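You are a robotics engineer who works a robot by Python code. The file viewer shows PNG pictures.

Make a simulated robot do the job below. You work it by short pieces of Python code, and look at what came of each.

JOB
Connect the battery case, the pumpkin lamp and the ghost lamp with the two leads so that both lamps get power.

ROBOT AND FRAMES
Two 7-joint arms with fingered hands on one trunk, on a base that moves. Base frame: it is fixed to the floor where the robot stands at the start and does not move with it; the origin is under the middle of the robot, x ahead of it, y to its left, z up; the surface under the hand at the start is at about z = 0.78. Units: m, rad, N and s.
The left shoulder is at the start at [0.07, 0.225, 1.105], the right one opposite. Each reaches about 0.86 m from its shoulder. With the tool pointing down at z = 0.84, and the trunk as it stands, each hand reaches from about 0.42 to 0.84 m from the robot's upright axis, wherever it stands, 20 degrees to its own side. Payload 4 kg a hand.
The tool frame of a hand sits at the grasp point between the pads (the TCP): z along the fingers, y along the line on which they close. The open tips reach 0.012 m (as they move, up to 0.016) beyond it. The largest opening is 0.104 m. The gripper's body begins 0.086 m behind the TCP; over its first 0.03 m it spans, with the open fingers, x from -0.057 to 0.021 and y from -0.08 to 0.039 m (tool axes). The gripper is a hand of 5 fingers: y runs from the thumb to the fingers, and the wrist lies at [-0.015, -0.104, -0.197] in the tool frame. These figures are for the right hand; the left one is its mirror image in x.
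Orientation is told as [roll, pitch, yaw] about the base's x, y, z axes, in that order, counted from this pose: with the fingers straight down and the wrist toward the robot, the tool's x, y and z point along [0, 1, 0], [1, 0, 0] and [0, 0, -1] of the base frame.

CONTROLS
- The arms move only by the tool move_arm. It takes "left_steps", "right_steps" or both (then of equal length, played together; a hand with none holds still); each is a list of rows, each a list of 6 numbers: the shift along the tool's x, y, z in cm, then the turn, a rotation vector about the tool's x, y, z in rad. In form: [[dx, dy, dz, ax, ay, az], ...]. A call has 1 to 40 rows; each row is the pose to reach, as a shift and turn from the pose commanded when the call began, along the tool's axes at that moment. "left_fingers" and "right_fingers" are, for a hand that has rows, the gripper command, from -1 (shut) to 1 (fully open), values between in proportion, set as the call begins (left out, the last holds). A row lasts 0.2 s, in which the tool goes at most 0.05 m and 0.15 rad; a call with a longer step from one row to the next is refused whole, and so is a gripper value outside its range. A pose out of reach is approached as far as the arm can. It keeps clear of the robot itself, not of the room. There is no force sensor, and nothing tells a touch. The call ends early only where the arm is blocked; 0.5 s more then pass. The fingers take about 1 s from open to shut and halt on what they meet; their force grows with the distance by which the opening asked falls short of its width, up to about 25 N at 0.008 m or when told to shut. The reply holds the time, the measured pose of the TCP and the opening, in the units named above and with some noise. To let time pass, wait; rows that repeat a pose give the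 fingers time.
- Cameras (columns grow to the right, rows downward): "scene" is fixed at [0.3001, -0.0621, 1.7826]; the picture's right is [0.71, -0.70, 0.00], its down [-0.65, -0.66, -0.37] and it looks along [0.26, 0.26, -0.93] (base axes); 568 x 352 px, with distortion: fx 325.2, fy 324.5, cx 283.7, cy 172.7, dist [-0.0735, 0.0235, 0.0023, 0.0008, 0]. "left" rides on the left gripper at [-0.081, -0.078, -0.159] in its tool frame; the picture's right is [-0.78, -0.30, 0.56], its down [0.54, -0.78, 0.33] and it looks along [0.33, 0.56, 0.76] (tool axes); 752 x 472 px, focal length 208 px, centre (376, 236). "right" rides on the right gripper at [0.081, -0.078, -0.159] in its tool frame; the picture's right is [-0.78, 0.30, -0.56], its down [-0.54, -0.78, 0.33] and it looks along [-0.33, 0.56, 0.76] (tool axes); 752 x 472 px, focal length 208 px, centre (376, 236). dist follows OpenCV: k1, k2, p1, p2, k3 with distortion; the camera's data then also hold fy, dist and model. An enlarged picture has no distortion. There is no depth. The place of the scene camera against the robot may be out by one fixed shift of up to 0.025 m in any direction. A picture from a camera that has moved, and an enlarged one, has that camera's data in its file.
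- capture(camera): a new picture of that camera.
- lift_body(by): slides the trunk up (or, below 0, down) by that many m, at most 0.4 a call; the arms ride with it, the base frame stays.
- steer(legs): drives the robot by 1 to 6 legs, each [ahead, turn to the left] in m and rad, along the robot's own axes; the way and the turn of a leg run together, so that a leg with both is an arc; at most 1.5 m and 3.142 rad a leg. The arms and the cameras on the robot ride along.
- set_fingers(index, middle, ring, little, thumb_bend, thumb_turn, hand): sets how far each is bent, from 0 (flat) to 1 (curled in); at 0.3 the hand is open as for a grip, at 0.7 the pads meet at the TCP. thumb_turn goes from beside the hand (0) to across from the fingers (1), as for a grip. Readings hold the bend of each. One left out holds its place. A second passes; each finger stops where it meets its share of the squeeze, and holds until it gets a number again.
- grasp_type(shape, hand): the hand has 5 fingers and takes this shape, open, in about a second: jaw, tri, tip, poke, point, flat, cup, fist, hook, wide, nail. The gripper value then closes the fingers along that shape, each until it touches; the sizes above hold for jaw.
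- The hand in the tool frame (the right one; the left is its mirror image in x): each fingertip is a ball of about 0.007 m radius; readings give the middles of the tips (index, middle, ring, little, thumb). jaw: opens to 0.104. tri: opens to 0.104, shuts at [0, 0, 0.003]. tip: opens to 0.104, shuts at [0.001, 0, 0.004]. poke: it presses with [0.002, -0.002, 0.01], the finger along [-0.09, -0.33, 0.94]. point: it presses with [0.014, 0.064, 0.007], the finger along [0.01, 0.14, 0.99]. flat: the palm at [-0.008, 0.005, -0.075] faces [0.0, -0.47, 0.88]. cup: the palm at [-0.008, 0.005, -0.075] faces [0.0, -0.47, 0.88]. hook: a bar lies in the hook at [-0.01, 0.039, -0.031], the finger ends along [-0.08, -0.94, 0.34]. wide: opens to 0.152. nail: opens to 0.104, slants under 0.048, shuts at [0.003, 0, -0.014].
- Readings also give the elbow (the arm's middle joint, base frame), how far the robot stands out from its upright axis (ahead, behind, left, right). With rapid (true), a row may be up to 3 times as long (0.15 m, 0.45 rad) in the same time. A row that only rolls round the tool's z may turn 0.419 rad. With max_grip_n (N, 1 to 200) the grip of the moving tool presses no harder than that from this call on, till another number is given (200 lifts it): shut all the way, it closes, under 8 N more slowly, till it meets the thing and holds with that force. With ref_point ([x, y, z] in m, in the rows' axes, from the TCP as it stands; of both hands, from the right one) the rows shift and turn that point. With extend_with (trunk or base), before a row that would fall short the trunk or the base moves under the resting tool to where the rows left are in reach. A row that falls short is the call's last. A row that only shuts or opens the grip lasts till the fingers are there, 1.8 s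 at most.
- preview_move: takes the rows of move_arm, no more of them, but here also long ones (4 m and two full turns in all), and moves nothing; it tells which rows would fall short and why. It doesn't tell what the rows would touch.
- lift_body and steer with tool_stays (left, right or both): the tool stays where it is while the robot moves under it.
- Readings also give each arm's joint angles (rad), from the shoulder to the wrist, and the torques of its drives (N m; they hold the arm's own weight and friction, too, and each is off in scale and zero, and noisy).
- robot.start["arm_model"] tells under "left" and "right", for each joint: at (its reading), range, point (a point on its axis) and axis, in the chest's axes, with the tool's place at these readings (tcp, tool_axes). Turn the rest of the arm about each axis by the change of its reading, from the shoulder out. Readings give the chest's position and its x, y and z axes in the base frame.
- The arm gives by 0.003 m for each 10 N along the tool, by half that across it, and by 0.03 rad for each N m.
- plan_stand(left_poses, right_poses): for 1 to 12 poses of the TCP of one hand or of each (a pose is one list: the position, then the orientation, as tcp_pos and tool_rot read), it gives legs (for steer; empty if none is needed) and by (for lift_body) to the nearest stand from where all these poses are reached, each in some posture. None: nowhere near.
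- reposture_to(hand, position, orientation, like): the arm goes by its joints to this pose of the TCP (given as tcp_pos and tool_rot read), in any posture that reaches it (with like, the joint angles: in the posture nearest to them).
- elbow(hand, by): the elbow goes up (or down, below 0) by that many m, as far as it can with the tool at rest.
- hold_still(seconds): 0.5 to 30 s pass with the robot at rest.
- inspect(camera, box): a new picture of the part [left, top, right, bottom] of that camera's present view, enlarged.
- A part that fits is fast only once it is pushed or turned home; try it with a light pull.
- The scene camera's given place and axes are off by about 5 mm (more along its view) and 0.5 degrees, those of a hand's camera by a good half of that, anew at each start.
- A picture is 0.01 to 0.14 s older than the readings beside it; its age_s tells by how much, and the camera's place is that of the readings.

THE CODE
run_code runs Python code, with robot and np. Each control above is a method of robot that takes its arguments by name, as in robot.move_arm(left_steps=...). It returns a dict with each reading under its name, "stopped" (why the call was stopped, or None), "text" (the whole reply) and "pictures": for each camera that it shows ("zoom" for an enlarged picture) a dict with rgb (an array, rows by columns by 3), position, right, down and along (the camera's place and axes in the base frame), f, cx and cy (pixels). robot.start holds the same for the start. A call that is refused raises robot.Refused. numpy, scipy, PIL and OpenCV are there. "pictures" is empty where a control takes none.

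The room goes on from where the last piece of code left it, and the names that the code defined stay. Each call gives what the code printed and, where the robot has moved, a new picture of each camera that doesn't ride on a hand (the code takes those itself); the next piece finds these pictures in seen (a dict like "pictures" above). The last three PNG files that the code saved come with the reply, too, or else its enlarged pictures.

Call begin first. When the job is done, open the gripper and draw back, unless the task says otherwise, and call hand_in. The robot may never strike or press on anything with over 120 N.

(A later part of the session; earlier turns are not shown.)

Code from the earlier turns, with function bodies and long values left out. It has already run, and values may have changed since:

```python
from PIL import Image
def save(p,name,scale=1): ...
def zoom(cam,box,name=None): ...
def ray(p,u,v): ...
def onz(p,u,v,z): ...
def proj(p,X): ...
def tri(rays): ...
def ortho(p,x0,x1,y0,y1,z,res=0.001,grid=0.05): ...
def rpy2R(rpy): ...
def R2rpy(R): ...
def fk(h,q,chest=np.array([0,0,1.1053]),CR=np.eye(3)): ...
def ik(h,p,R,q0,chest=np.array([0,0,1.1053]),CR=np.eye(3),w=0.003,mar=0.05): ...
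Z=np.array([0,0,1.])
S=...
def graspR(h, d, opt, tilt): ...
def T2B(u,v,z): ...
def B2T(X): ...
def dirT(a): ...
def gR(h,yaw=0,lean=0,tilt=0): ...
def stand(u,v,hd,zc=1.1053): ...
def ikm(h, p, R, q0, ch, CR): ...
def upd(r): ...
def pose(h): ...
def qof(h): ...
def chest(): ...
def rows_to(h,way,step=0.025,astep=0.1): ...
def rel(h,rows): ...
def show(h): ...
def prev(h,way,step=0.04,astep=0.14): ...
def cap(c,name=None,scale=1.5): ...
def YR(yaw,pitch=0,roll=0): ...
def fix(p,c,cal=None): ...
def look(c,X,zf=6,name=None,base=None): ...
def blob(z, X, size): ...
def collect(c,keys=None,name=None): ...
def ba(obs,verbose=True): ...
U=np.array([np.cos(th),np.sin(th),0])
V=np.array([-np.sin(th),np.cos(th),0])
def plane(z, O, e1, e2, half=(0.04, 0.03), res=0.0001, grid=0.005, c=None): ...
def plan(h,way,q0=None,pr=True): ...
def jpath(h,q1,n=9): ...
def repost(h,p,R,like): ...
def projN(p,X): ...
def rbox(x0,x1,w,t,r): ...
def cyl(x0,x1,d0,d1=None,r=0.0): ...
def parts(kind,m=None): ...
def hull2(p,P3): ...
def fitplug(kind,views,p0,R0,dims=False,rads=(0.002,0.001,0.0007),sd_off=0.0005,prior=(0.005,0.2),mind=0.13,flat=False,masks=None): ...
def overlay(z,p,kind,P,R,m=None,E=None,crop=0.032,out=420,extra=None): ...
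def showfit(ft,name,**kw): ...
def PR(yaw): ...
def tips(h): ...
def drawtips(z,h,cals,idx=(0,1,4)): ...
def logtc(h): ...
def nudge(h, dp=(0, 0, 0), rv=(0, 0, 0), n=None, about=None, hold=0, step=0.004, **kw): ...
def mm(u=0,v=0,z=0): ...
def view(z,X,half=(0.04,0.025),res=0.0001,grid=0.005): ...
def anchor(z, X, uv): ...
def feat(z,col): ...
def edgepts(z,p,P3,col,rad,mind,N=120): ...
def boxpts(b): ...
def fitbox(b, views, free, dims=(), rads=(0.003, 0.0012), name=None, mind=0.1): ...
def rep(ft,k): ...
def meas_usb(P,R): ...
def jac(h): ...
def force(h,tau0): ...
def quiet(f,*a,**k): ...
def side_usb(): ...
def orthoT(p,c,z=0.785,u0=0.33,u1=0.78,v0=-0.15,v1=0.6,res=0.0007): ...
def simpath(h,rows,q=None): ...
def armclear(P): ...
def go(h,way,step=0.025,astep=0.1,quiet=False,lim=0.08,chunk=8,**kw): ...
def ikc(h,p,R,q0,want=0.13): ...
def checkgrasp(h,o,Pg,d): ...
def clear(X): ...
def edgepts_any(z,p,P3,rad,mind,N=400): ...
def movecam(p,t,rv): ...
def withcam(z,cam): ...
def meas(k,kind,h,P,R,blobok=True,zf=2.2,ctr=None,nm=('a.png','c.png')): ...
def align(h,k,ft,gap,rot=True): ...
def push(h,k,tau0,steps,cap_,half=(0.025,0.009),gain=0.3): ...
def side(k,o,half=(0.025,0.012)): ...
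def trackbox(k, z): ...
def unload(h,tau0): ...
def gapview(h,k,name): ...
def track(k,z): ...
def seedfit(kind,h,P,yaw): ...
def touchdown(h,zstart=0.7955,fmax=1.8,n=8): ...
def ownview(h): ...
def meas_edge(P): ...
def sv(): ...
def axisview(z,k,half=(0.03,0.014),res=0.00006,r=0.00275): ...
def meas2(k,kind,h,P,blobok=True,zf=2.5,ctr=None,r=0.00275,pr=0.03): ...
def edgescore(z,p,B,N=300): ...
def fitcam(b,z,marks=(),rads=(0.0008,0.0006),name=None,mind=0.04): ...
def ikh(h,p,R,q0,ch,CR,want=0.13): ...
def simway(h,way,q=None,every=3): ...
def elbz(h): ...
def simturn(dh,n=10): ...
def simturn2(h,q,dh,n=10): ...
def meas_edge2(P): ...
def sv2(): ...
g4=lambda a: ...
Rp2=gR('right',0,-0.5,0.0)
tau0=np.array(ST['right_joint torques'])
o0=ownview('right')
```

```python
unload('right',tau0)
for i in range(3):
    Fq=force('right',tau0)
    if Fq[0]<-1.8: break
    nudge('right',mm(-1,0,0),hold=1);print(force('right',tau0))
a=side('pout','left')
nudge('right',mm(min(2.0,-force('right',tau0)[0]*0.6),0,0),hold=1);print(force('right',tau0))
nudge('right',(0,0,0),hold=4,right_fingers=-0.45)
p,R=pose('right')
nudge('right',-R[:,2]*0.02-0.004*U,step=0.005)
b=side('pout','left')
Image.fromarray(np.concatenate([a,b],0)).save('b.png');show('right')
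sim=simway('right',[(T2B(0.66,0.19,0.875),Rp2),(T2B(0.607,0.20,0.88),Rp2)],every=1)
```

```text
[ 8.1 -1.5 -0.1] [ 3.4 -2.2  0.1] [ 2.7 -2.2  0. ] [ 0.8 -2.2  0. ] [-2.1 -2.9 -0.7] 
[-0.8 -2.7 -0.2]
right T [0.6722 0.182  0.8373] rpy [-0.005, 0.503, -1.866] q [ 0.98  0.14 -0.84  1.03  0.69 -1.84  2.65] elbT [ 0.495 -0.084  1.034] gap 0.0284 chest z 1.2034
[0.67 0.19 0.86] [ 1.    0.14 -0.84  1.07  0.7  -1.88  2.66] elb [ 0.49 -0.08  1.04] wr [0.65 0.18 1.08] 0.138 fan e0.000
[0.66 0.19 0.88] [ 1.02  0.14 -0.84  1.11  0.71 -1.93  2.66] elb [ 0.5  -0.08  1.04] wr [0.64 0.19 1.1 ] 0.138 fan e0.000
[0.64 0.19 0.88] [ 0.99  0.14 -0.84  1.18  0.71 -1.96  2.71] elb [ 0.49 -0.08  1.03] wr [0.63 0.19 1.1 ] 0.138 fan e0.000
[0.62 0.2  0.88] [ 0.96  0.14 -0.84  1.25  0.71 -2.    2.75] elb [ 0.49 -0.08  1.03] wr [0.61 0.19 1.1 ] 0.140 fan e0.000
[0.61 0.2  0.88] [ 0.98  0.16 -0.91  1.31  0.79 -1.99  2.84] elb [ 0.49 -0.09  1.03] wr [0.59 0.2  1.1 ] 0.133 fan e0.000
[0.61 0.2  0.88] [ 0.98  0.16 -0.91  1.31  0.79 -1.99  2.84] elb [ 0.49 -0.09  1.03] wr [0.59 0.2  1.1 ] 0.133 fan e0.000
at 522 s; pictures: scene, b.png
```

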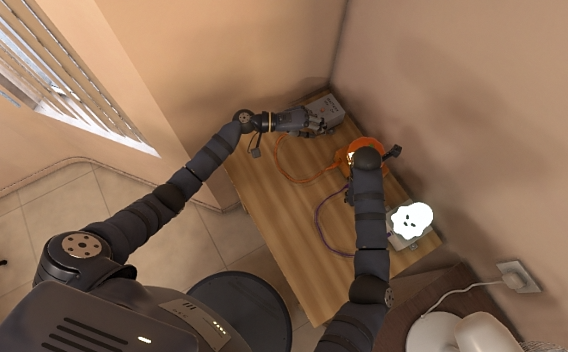

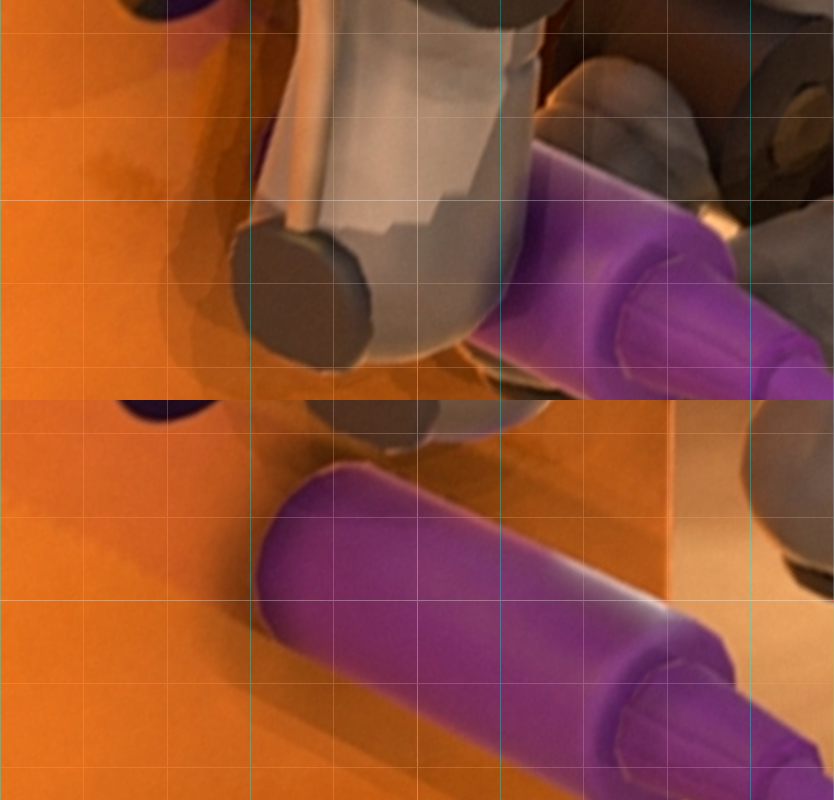

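```python
ok=go('right',[(T2B(0.66,0.18,0.875),Rp2),(T2B(0.606,0.20,0.88),gR('right',0.15,-0.55))],step=0.015,lim=0.1)
c=cap('right');cu=B2T(fix(c,'right')['position']);print(cu)
if abs(cu[0]-0.688)>0.003: nudge('right',T2B(0.688-cu[0],0,0),step=0.01)
ims=[]
for k in('pout','pin'):
    z=look('right',S[k]-0.01*U,6)
    if z is not None: ims.append(plane(z,S[k]+0.003*Z,U,V,(0.04,0.016),0.00008))
Image.fromarray(np.concatenate(ims,0)).save('a.png')
cap('left','b.png')
```

```text
err mm [-0.9 -2.1 -0.5] pred elb [ 0.487 -0.096  1.019] clear 0.128 fan
right T [0.6051 0.1979 0.8795] rpy [0.001, 0.552, -1.676] q [ 0.98  0.22 -0.95  1.36  0.85 -1.92  2.72] elbT [ 0.498 -0.106  1.037] gap 0.0284 chest z 1.2052
[0.6852 0.1933 1.0582]
at 523 s; pictures: scene, a.png, b.png
```

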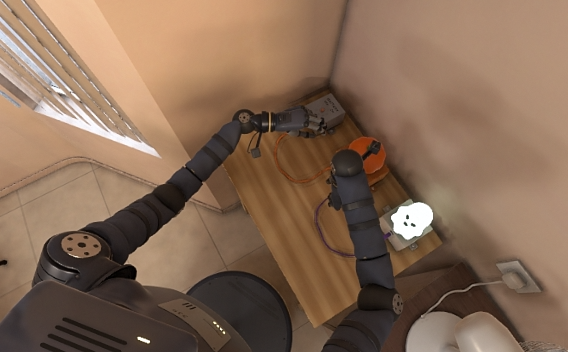

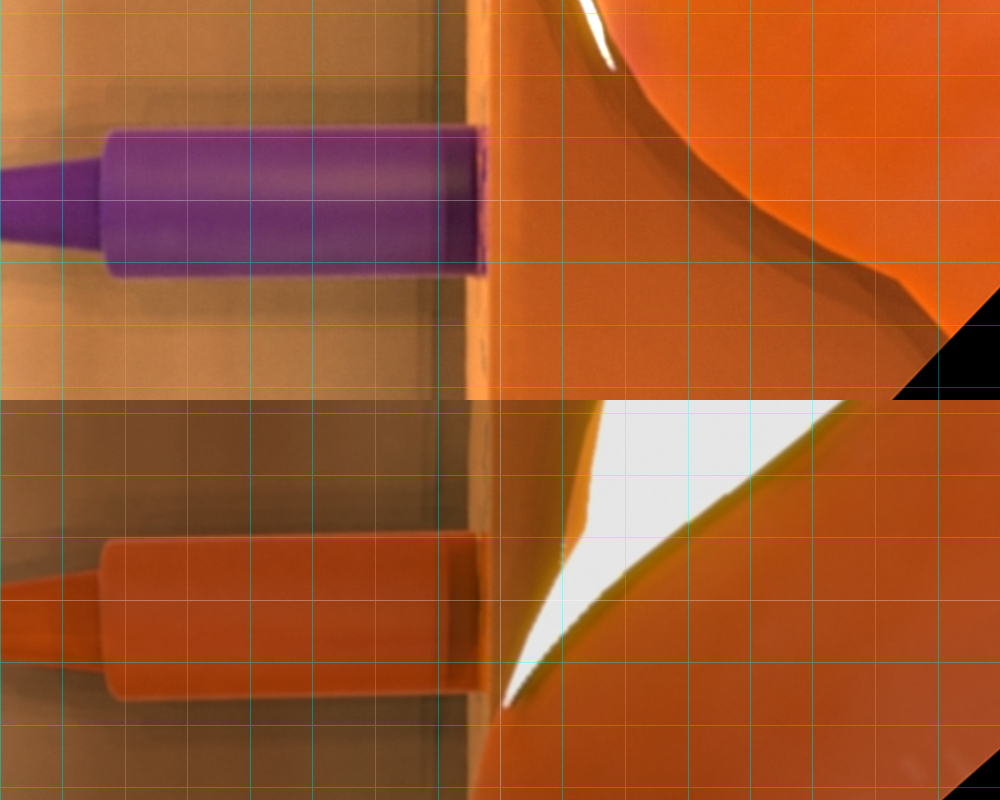

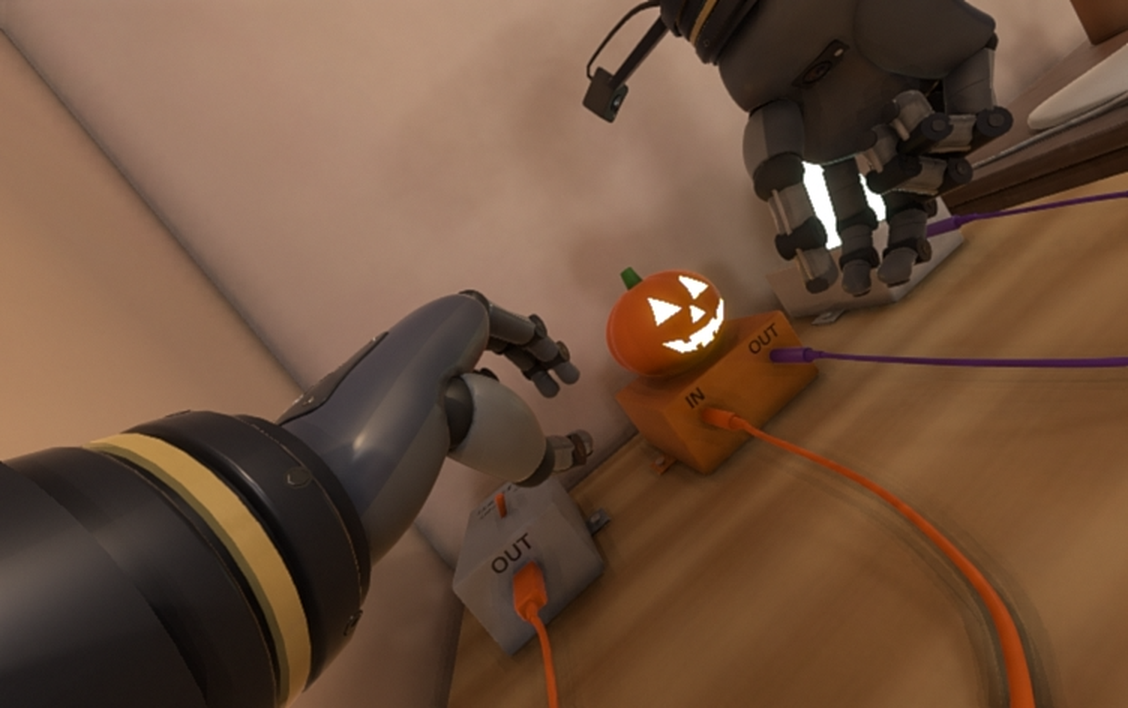

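```python
ims=[]
for h,k in(('left','usb'),('right','gin')):
    z=look(h,S[k]-0.01*U,6)
    if z is not None: ims.append(plane(z,S[k]+0.003*Z,U,V,(0.04,0.016),0.00008) if h=='right' else view(z,S[k]-0.01*U,(0.04,0.025),0.00008,0))
Image.fromarray(np.concatenate(ims,0)).save('a.png')
wayLb=[(T2B(0.64,0.38,1.0),YR(-0.3,-0.85)),(T2B(0.60,0.41,1.14),YR(0,-0.85))]
wayRb=[(T2B(0.57,0.24,0.92),gR('right',0.9,-0.35)),(T2B(0.53,0.27,0.96),YR(0.5,-0.4)),(T2B(0.50,0.29,1.0),YR(0.9,-0.7))]
sim=simway('left',wayLb);print();sim=simway('right',wayRb)
```

```text
[0.65 0.37 0.93] [ 0.57  0.25 -0.26  1.23  1.63 -0.78 -1.24] elb [0.17 0.38 0.95] wr [0.46 0.48 0.98] 0.101 wall e0.000
[0.64 0.38 1.  ] [ 0.56  0.35 -0.32  1.52  1.31 -0.63 -0.74] elb [0.15 0.41 0.95] wr [0.44 0.46 1.05] 0.119 wall e0.000
[0.62 0.39 1.07] [ 0.58  0.37 -0.26  1.75  0.9  -0.72 -0.27] elb [0.15 0.41 0.96] wr [0.41 0.44 1.12] 0.136 wall e0.000
[0.6  0.41 1.14] [ 0.65  0.33 -0.19  1.91  0.61 -0.94 -0.01] elb [0.17 0.41 0.97] wr [0.38 0.43 1.19] 0.153 wall e0.000
[0.6  0.41 1.14] [ 0.65  0.33 -0.19  1.91  0.61 -0.94 -0.01] elb [0.17 0.41 0.97] wr [0.38 0.43 1.19] 0.153 wall e0.000

[0.6  0.2  0.88] [ 1.    0.21 -0.98  1.36  0.85 -1.93  2.65] elb [ 0.5  -0.1   1.04] wr [0.59 0.19 1.11] 0.118 fan e0.000
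[0.59 0.22 0.9 ] [ 1.08  0.17 -1.07  1.34  0.85 -1.95  2.43] elb [ 0.51 -0.08  1.06] wr [0.57 0.22 1.12] 0.131 fan e0.000
[0.57 0.23 0.91] [ 1.15  0.13 -1.16  1.33  0.85 -1.95  2.21] elb [ 0.51 -0.06  1.08] wr [0.54 0.24 1.14] 0.147 fan e0.000
[0.56 0.24 0.93] [ 1.2   0.12 -1.26  1.43  0.78 -1.92  2.07] elb [ 0.51 -0.06  1.09] wr [0.51 0.25 1.14] 0.149 fan e0.000
[0.56 0.25 0.93] [ 1.23  0.15 -1.37  1.57  0.68 -1.87  1.98] elb [ 0.52 -0.07  1.1 ] wr [0.46 0.24 1.14] 0.142 fan e0.000
[0.55 0.26 0.94] [ 1.28  0.18 -1.48  1.71  0.56 -1.8   1.88] elb [ 0.53 -0.07  1.11] wr [0.43 0.22 1.13] 0.133 fan e0.000
[0.54 0.26 0.95] [ 1.32  0.21 -1.6   1.83  0.43 -1.71  1.79] elb [ 0.53 -0.08  1.12] wr [0.4  0.2  1.12] 0.122 fan e0.000
[0.53 0.27 0.96] [ 1.37  0.25 -1.71  1.93  0.28 -1.59  1.7 ] elb [ 0.54 -0.09  1.14] wr [0.39 0.17 1.1 ] 0.110 fan e0.000
[0.51 0.28 0.98] [ 1.4   0.33 -1.79  2.05  0.06 -1.42  1.7 ] elb [ 0.55 -0.12  1.15] wr [0.38 0.14 1.09] 0.086 fan e0.000
[0.5  0.29 1.  ] [ 1.41  0.38 -1.83  2.1  -0.12 -1.28  1.71] elb [ 0.55 -0.14  1.15] wr [0.38 0.12 1.08] 0.070 fan e0.000
at 523 s; pictures: a.png
```

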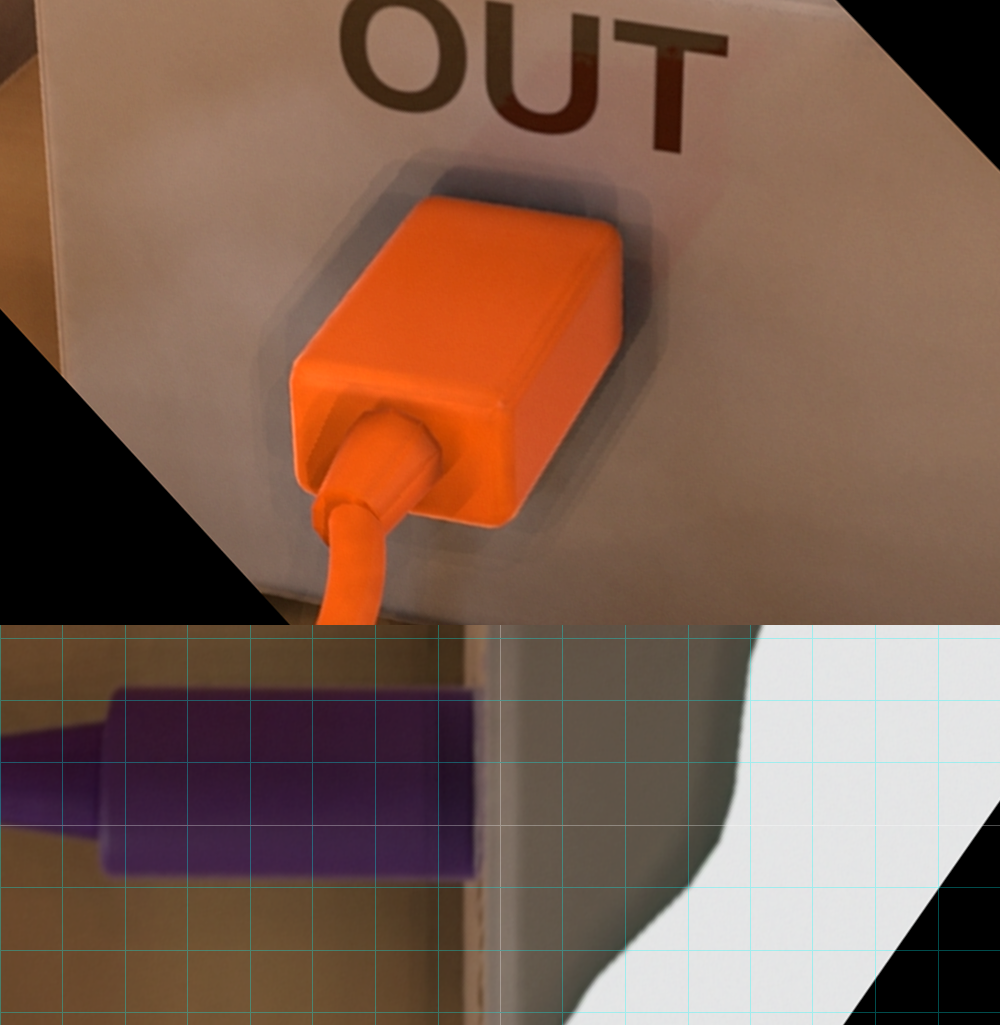

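```python
ok=go('left',wayLb,lim=0.09)
z=look('right',S['usb']-0.012*U,6)
if z is not None: Image.fromarray(view(z,S['usb']-0.012*U,(0.035,0.022),0.00008,0)).save('a.png')
ok=go('right',[wayRb[0],(T2B(0.53,0.26,0.97),YR(0.3,-0.3))],lim=0.1)
r=upd(robot.move_arm(left_steps=[[0]*6]*4,right_steps=[[0]*6]*4,left_fingers=1,right_fingers=1))
upd(robot.hold_still(seconds=5))
show('left');show('right')
cap('right','b.png')
z=robot.inspect(camera='scene',box=[200,70,480,300])['pictures']['zoom'];Image.fromarray(np.asarray(z['rgb']).astype(np.uint8)).save('c.png')
```

```text
err mm [ 0.8 -0.3 -0.2] pred elb [0.169 0.412 0.967] clear 0.101 wall
left T [0.6008 0.4097 1.1398] rpy [-0.003, -0.848, -0.246] q [ 0.64  0.3  -0.18  1.91  0.6  -0.95 -0.02] elbT [0.173 0.405 0.966] gap 0.027 chest z 1.2052
err mm [ 0.5 -0.8  0. ] pred elb [ 0.533 -0.073  1.141] clear 0.117 fan
right T [0.5305 0.2592 0.97  ] rpy [0.002, -0.303, 0.049] q [ 1.59  0.16 -1.82  1.88  0.62 -1.66  1.94] elbT [ 0.537 -0.064  1.202] gap 0.0284 chest z 1.2011
left T [0.6003 0.4097 1.1399] rpy [-0.003, -0.848, -0.248] q [ 0.65  0.3  -0.18  1.91  0.6  -0.96 -0.02] elbT [0.175 0.405 0.962] gap 0.0975 chest z 1.2012
right T [0.5306 0.259  0.9698] rpy [0.004, -0.3, 0.046] q [ 1.59  0.16 -1.81  1.87  0.62 -1.66  1.94] elbT [ 0.535 -0.067  1.199] gap 0.0985 chest z 1.2012
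at 543 s; pictures: scene, a.png, b.png, c.png
```

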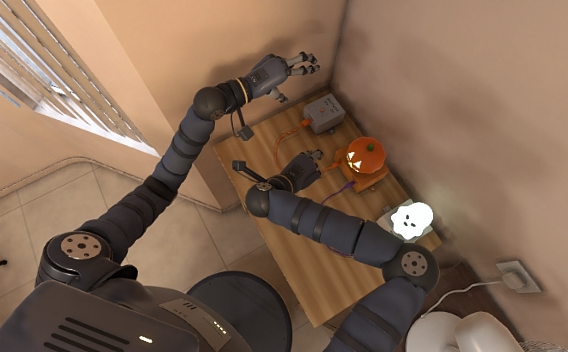

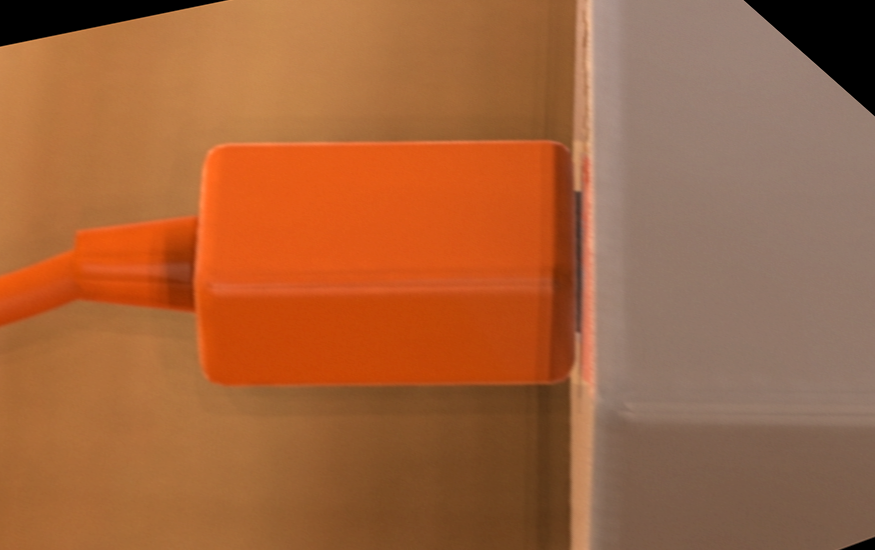

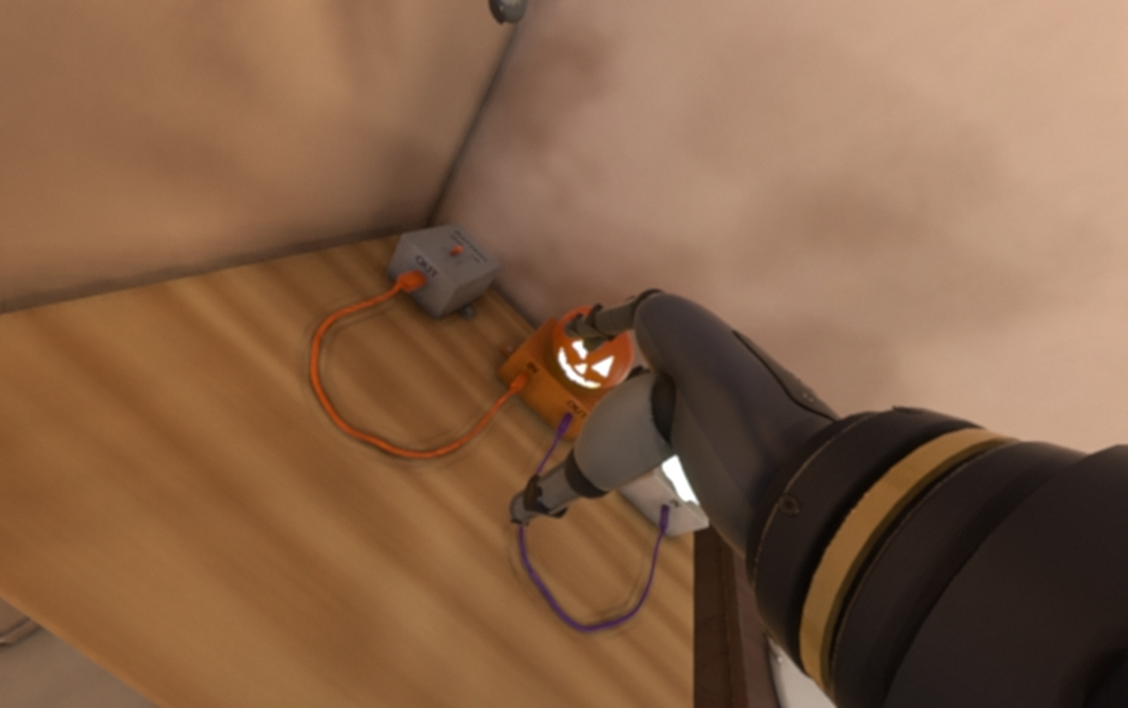

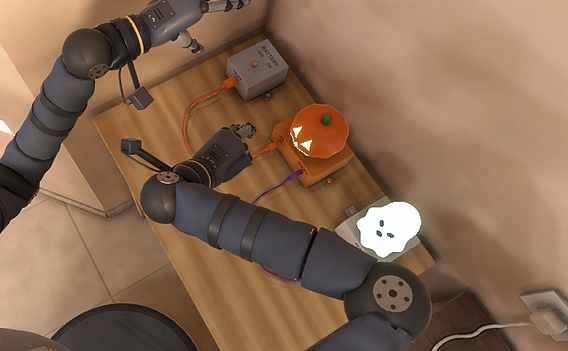

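```python
r=upd(robot.lift_body(by=0.1));print(r['stopped'])
upd(robot.hold_still(seconds=3));show('left');show('right')
z=robot.inspect(camera='scene',box=[200,70,480,300])['pictures']['zoom'];save(z,'c.png')
cap('right','b.png')
```

```text
None
left T [0.6023 0.4087 1.2384] rpy [-0.003, -0.848, -0.248] q [ 0.65  0.3  -0.18  1.91  0.6  -0.96 -0.02] elbT [0.175 0.405 1.062] gap 0.0975 chest z 1.3005
right T [0.5298 0.259  1.0701] rpy [0.004, -0.3, 0.046] q [ 1.59  0.16 -1.82  1.87  0.62 -1.66  1.94] elbT [ 0.536 -0.066  1.302] gap 0.0985 chest z 1.3005
at 550 s; pictures: scene, c.png, b.png
```

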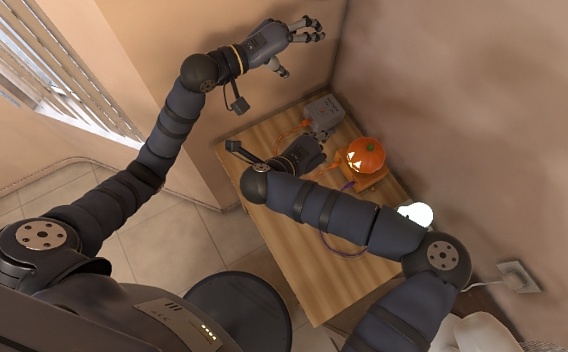

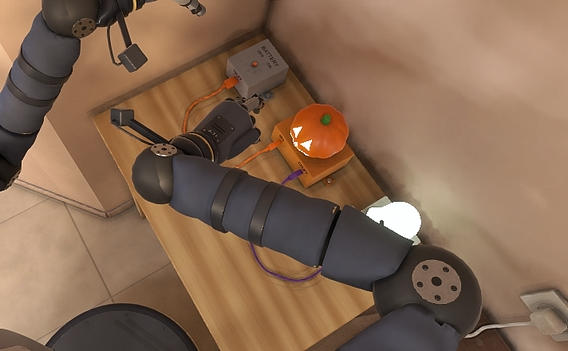

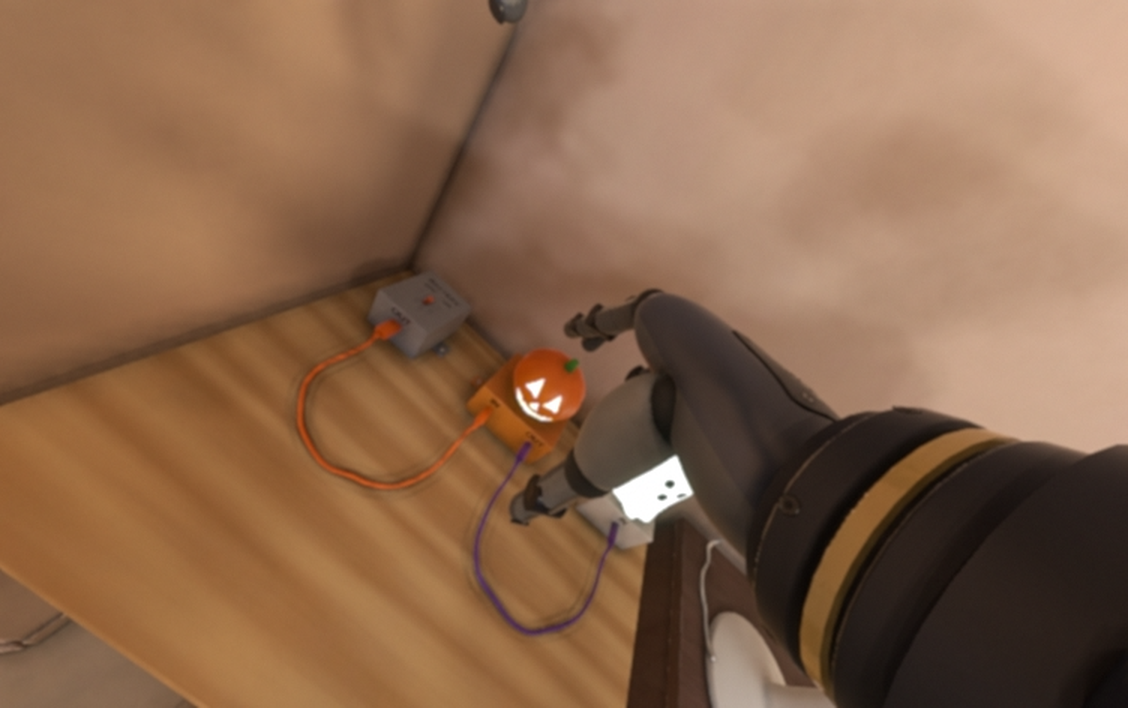

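Request:
hand_in()

```text
Handed in.
```

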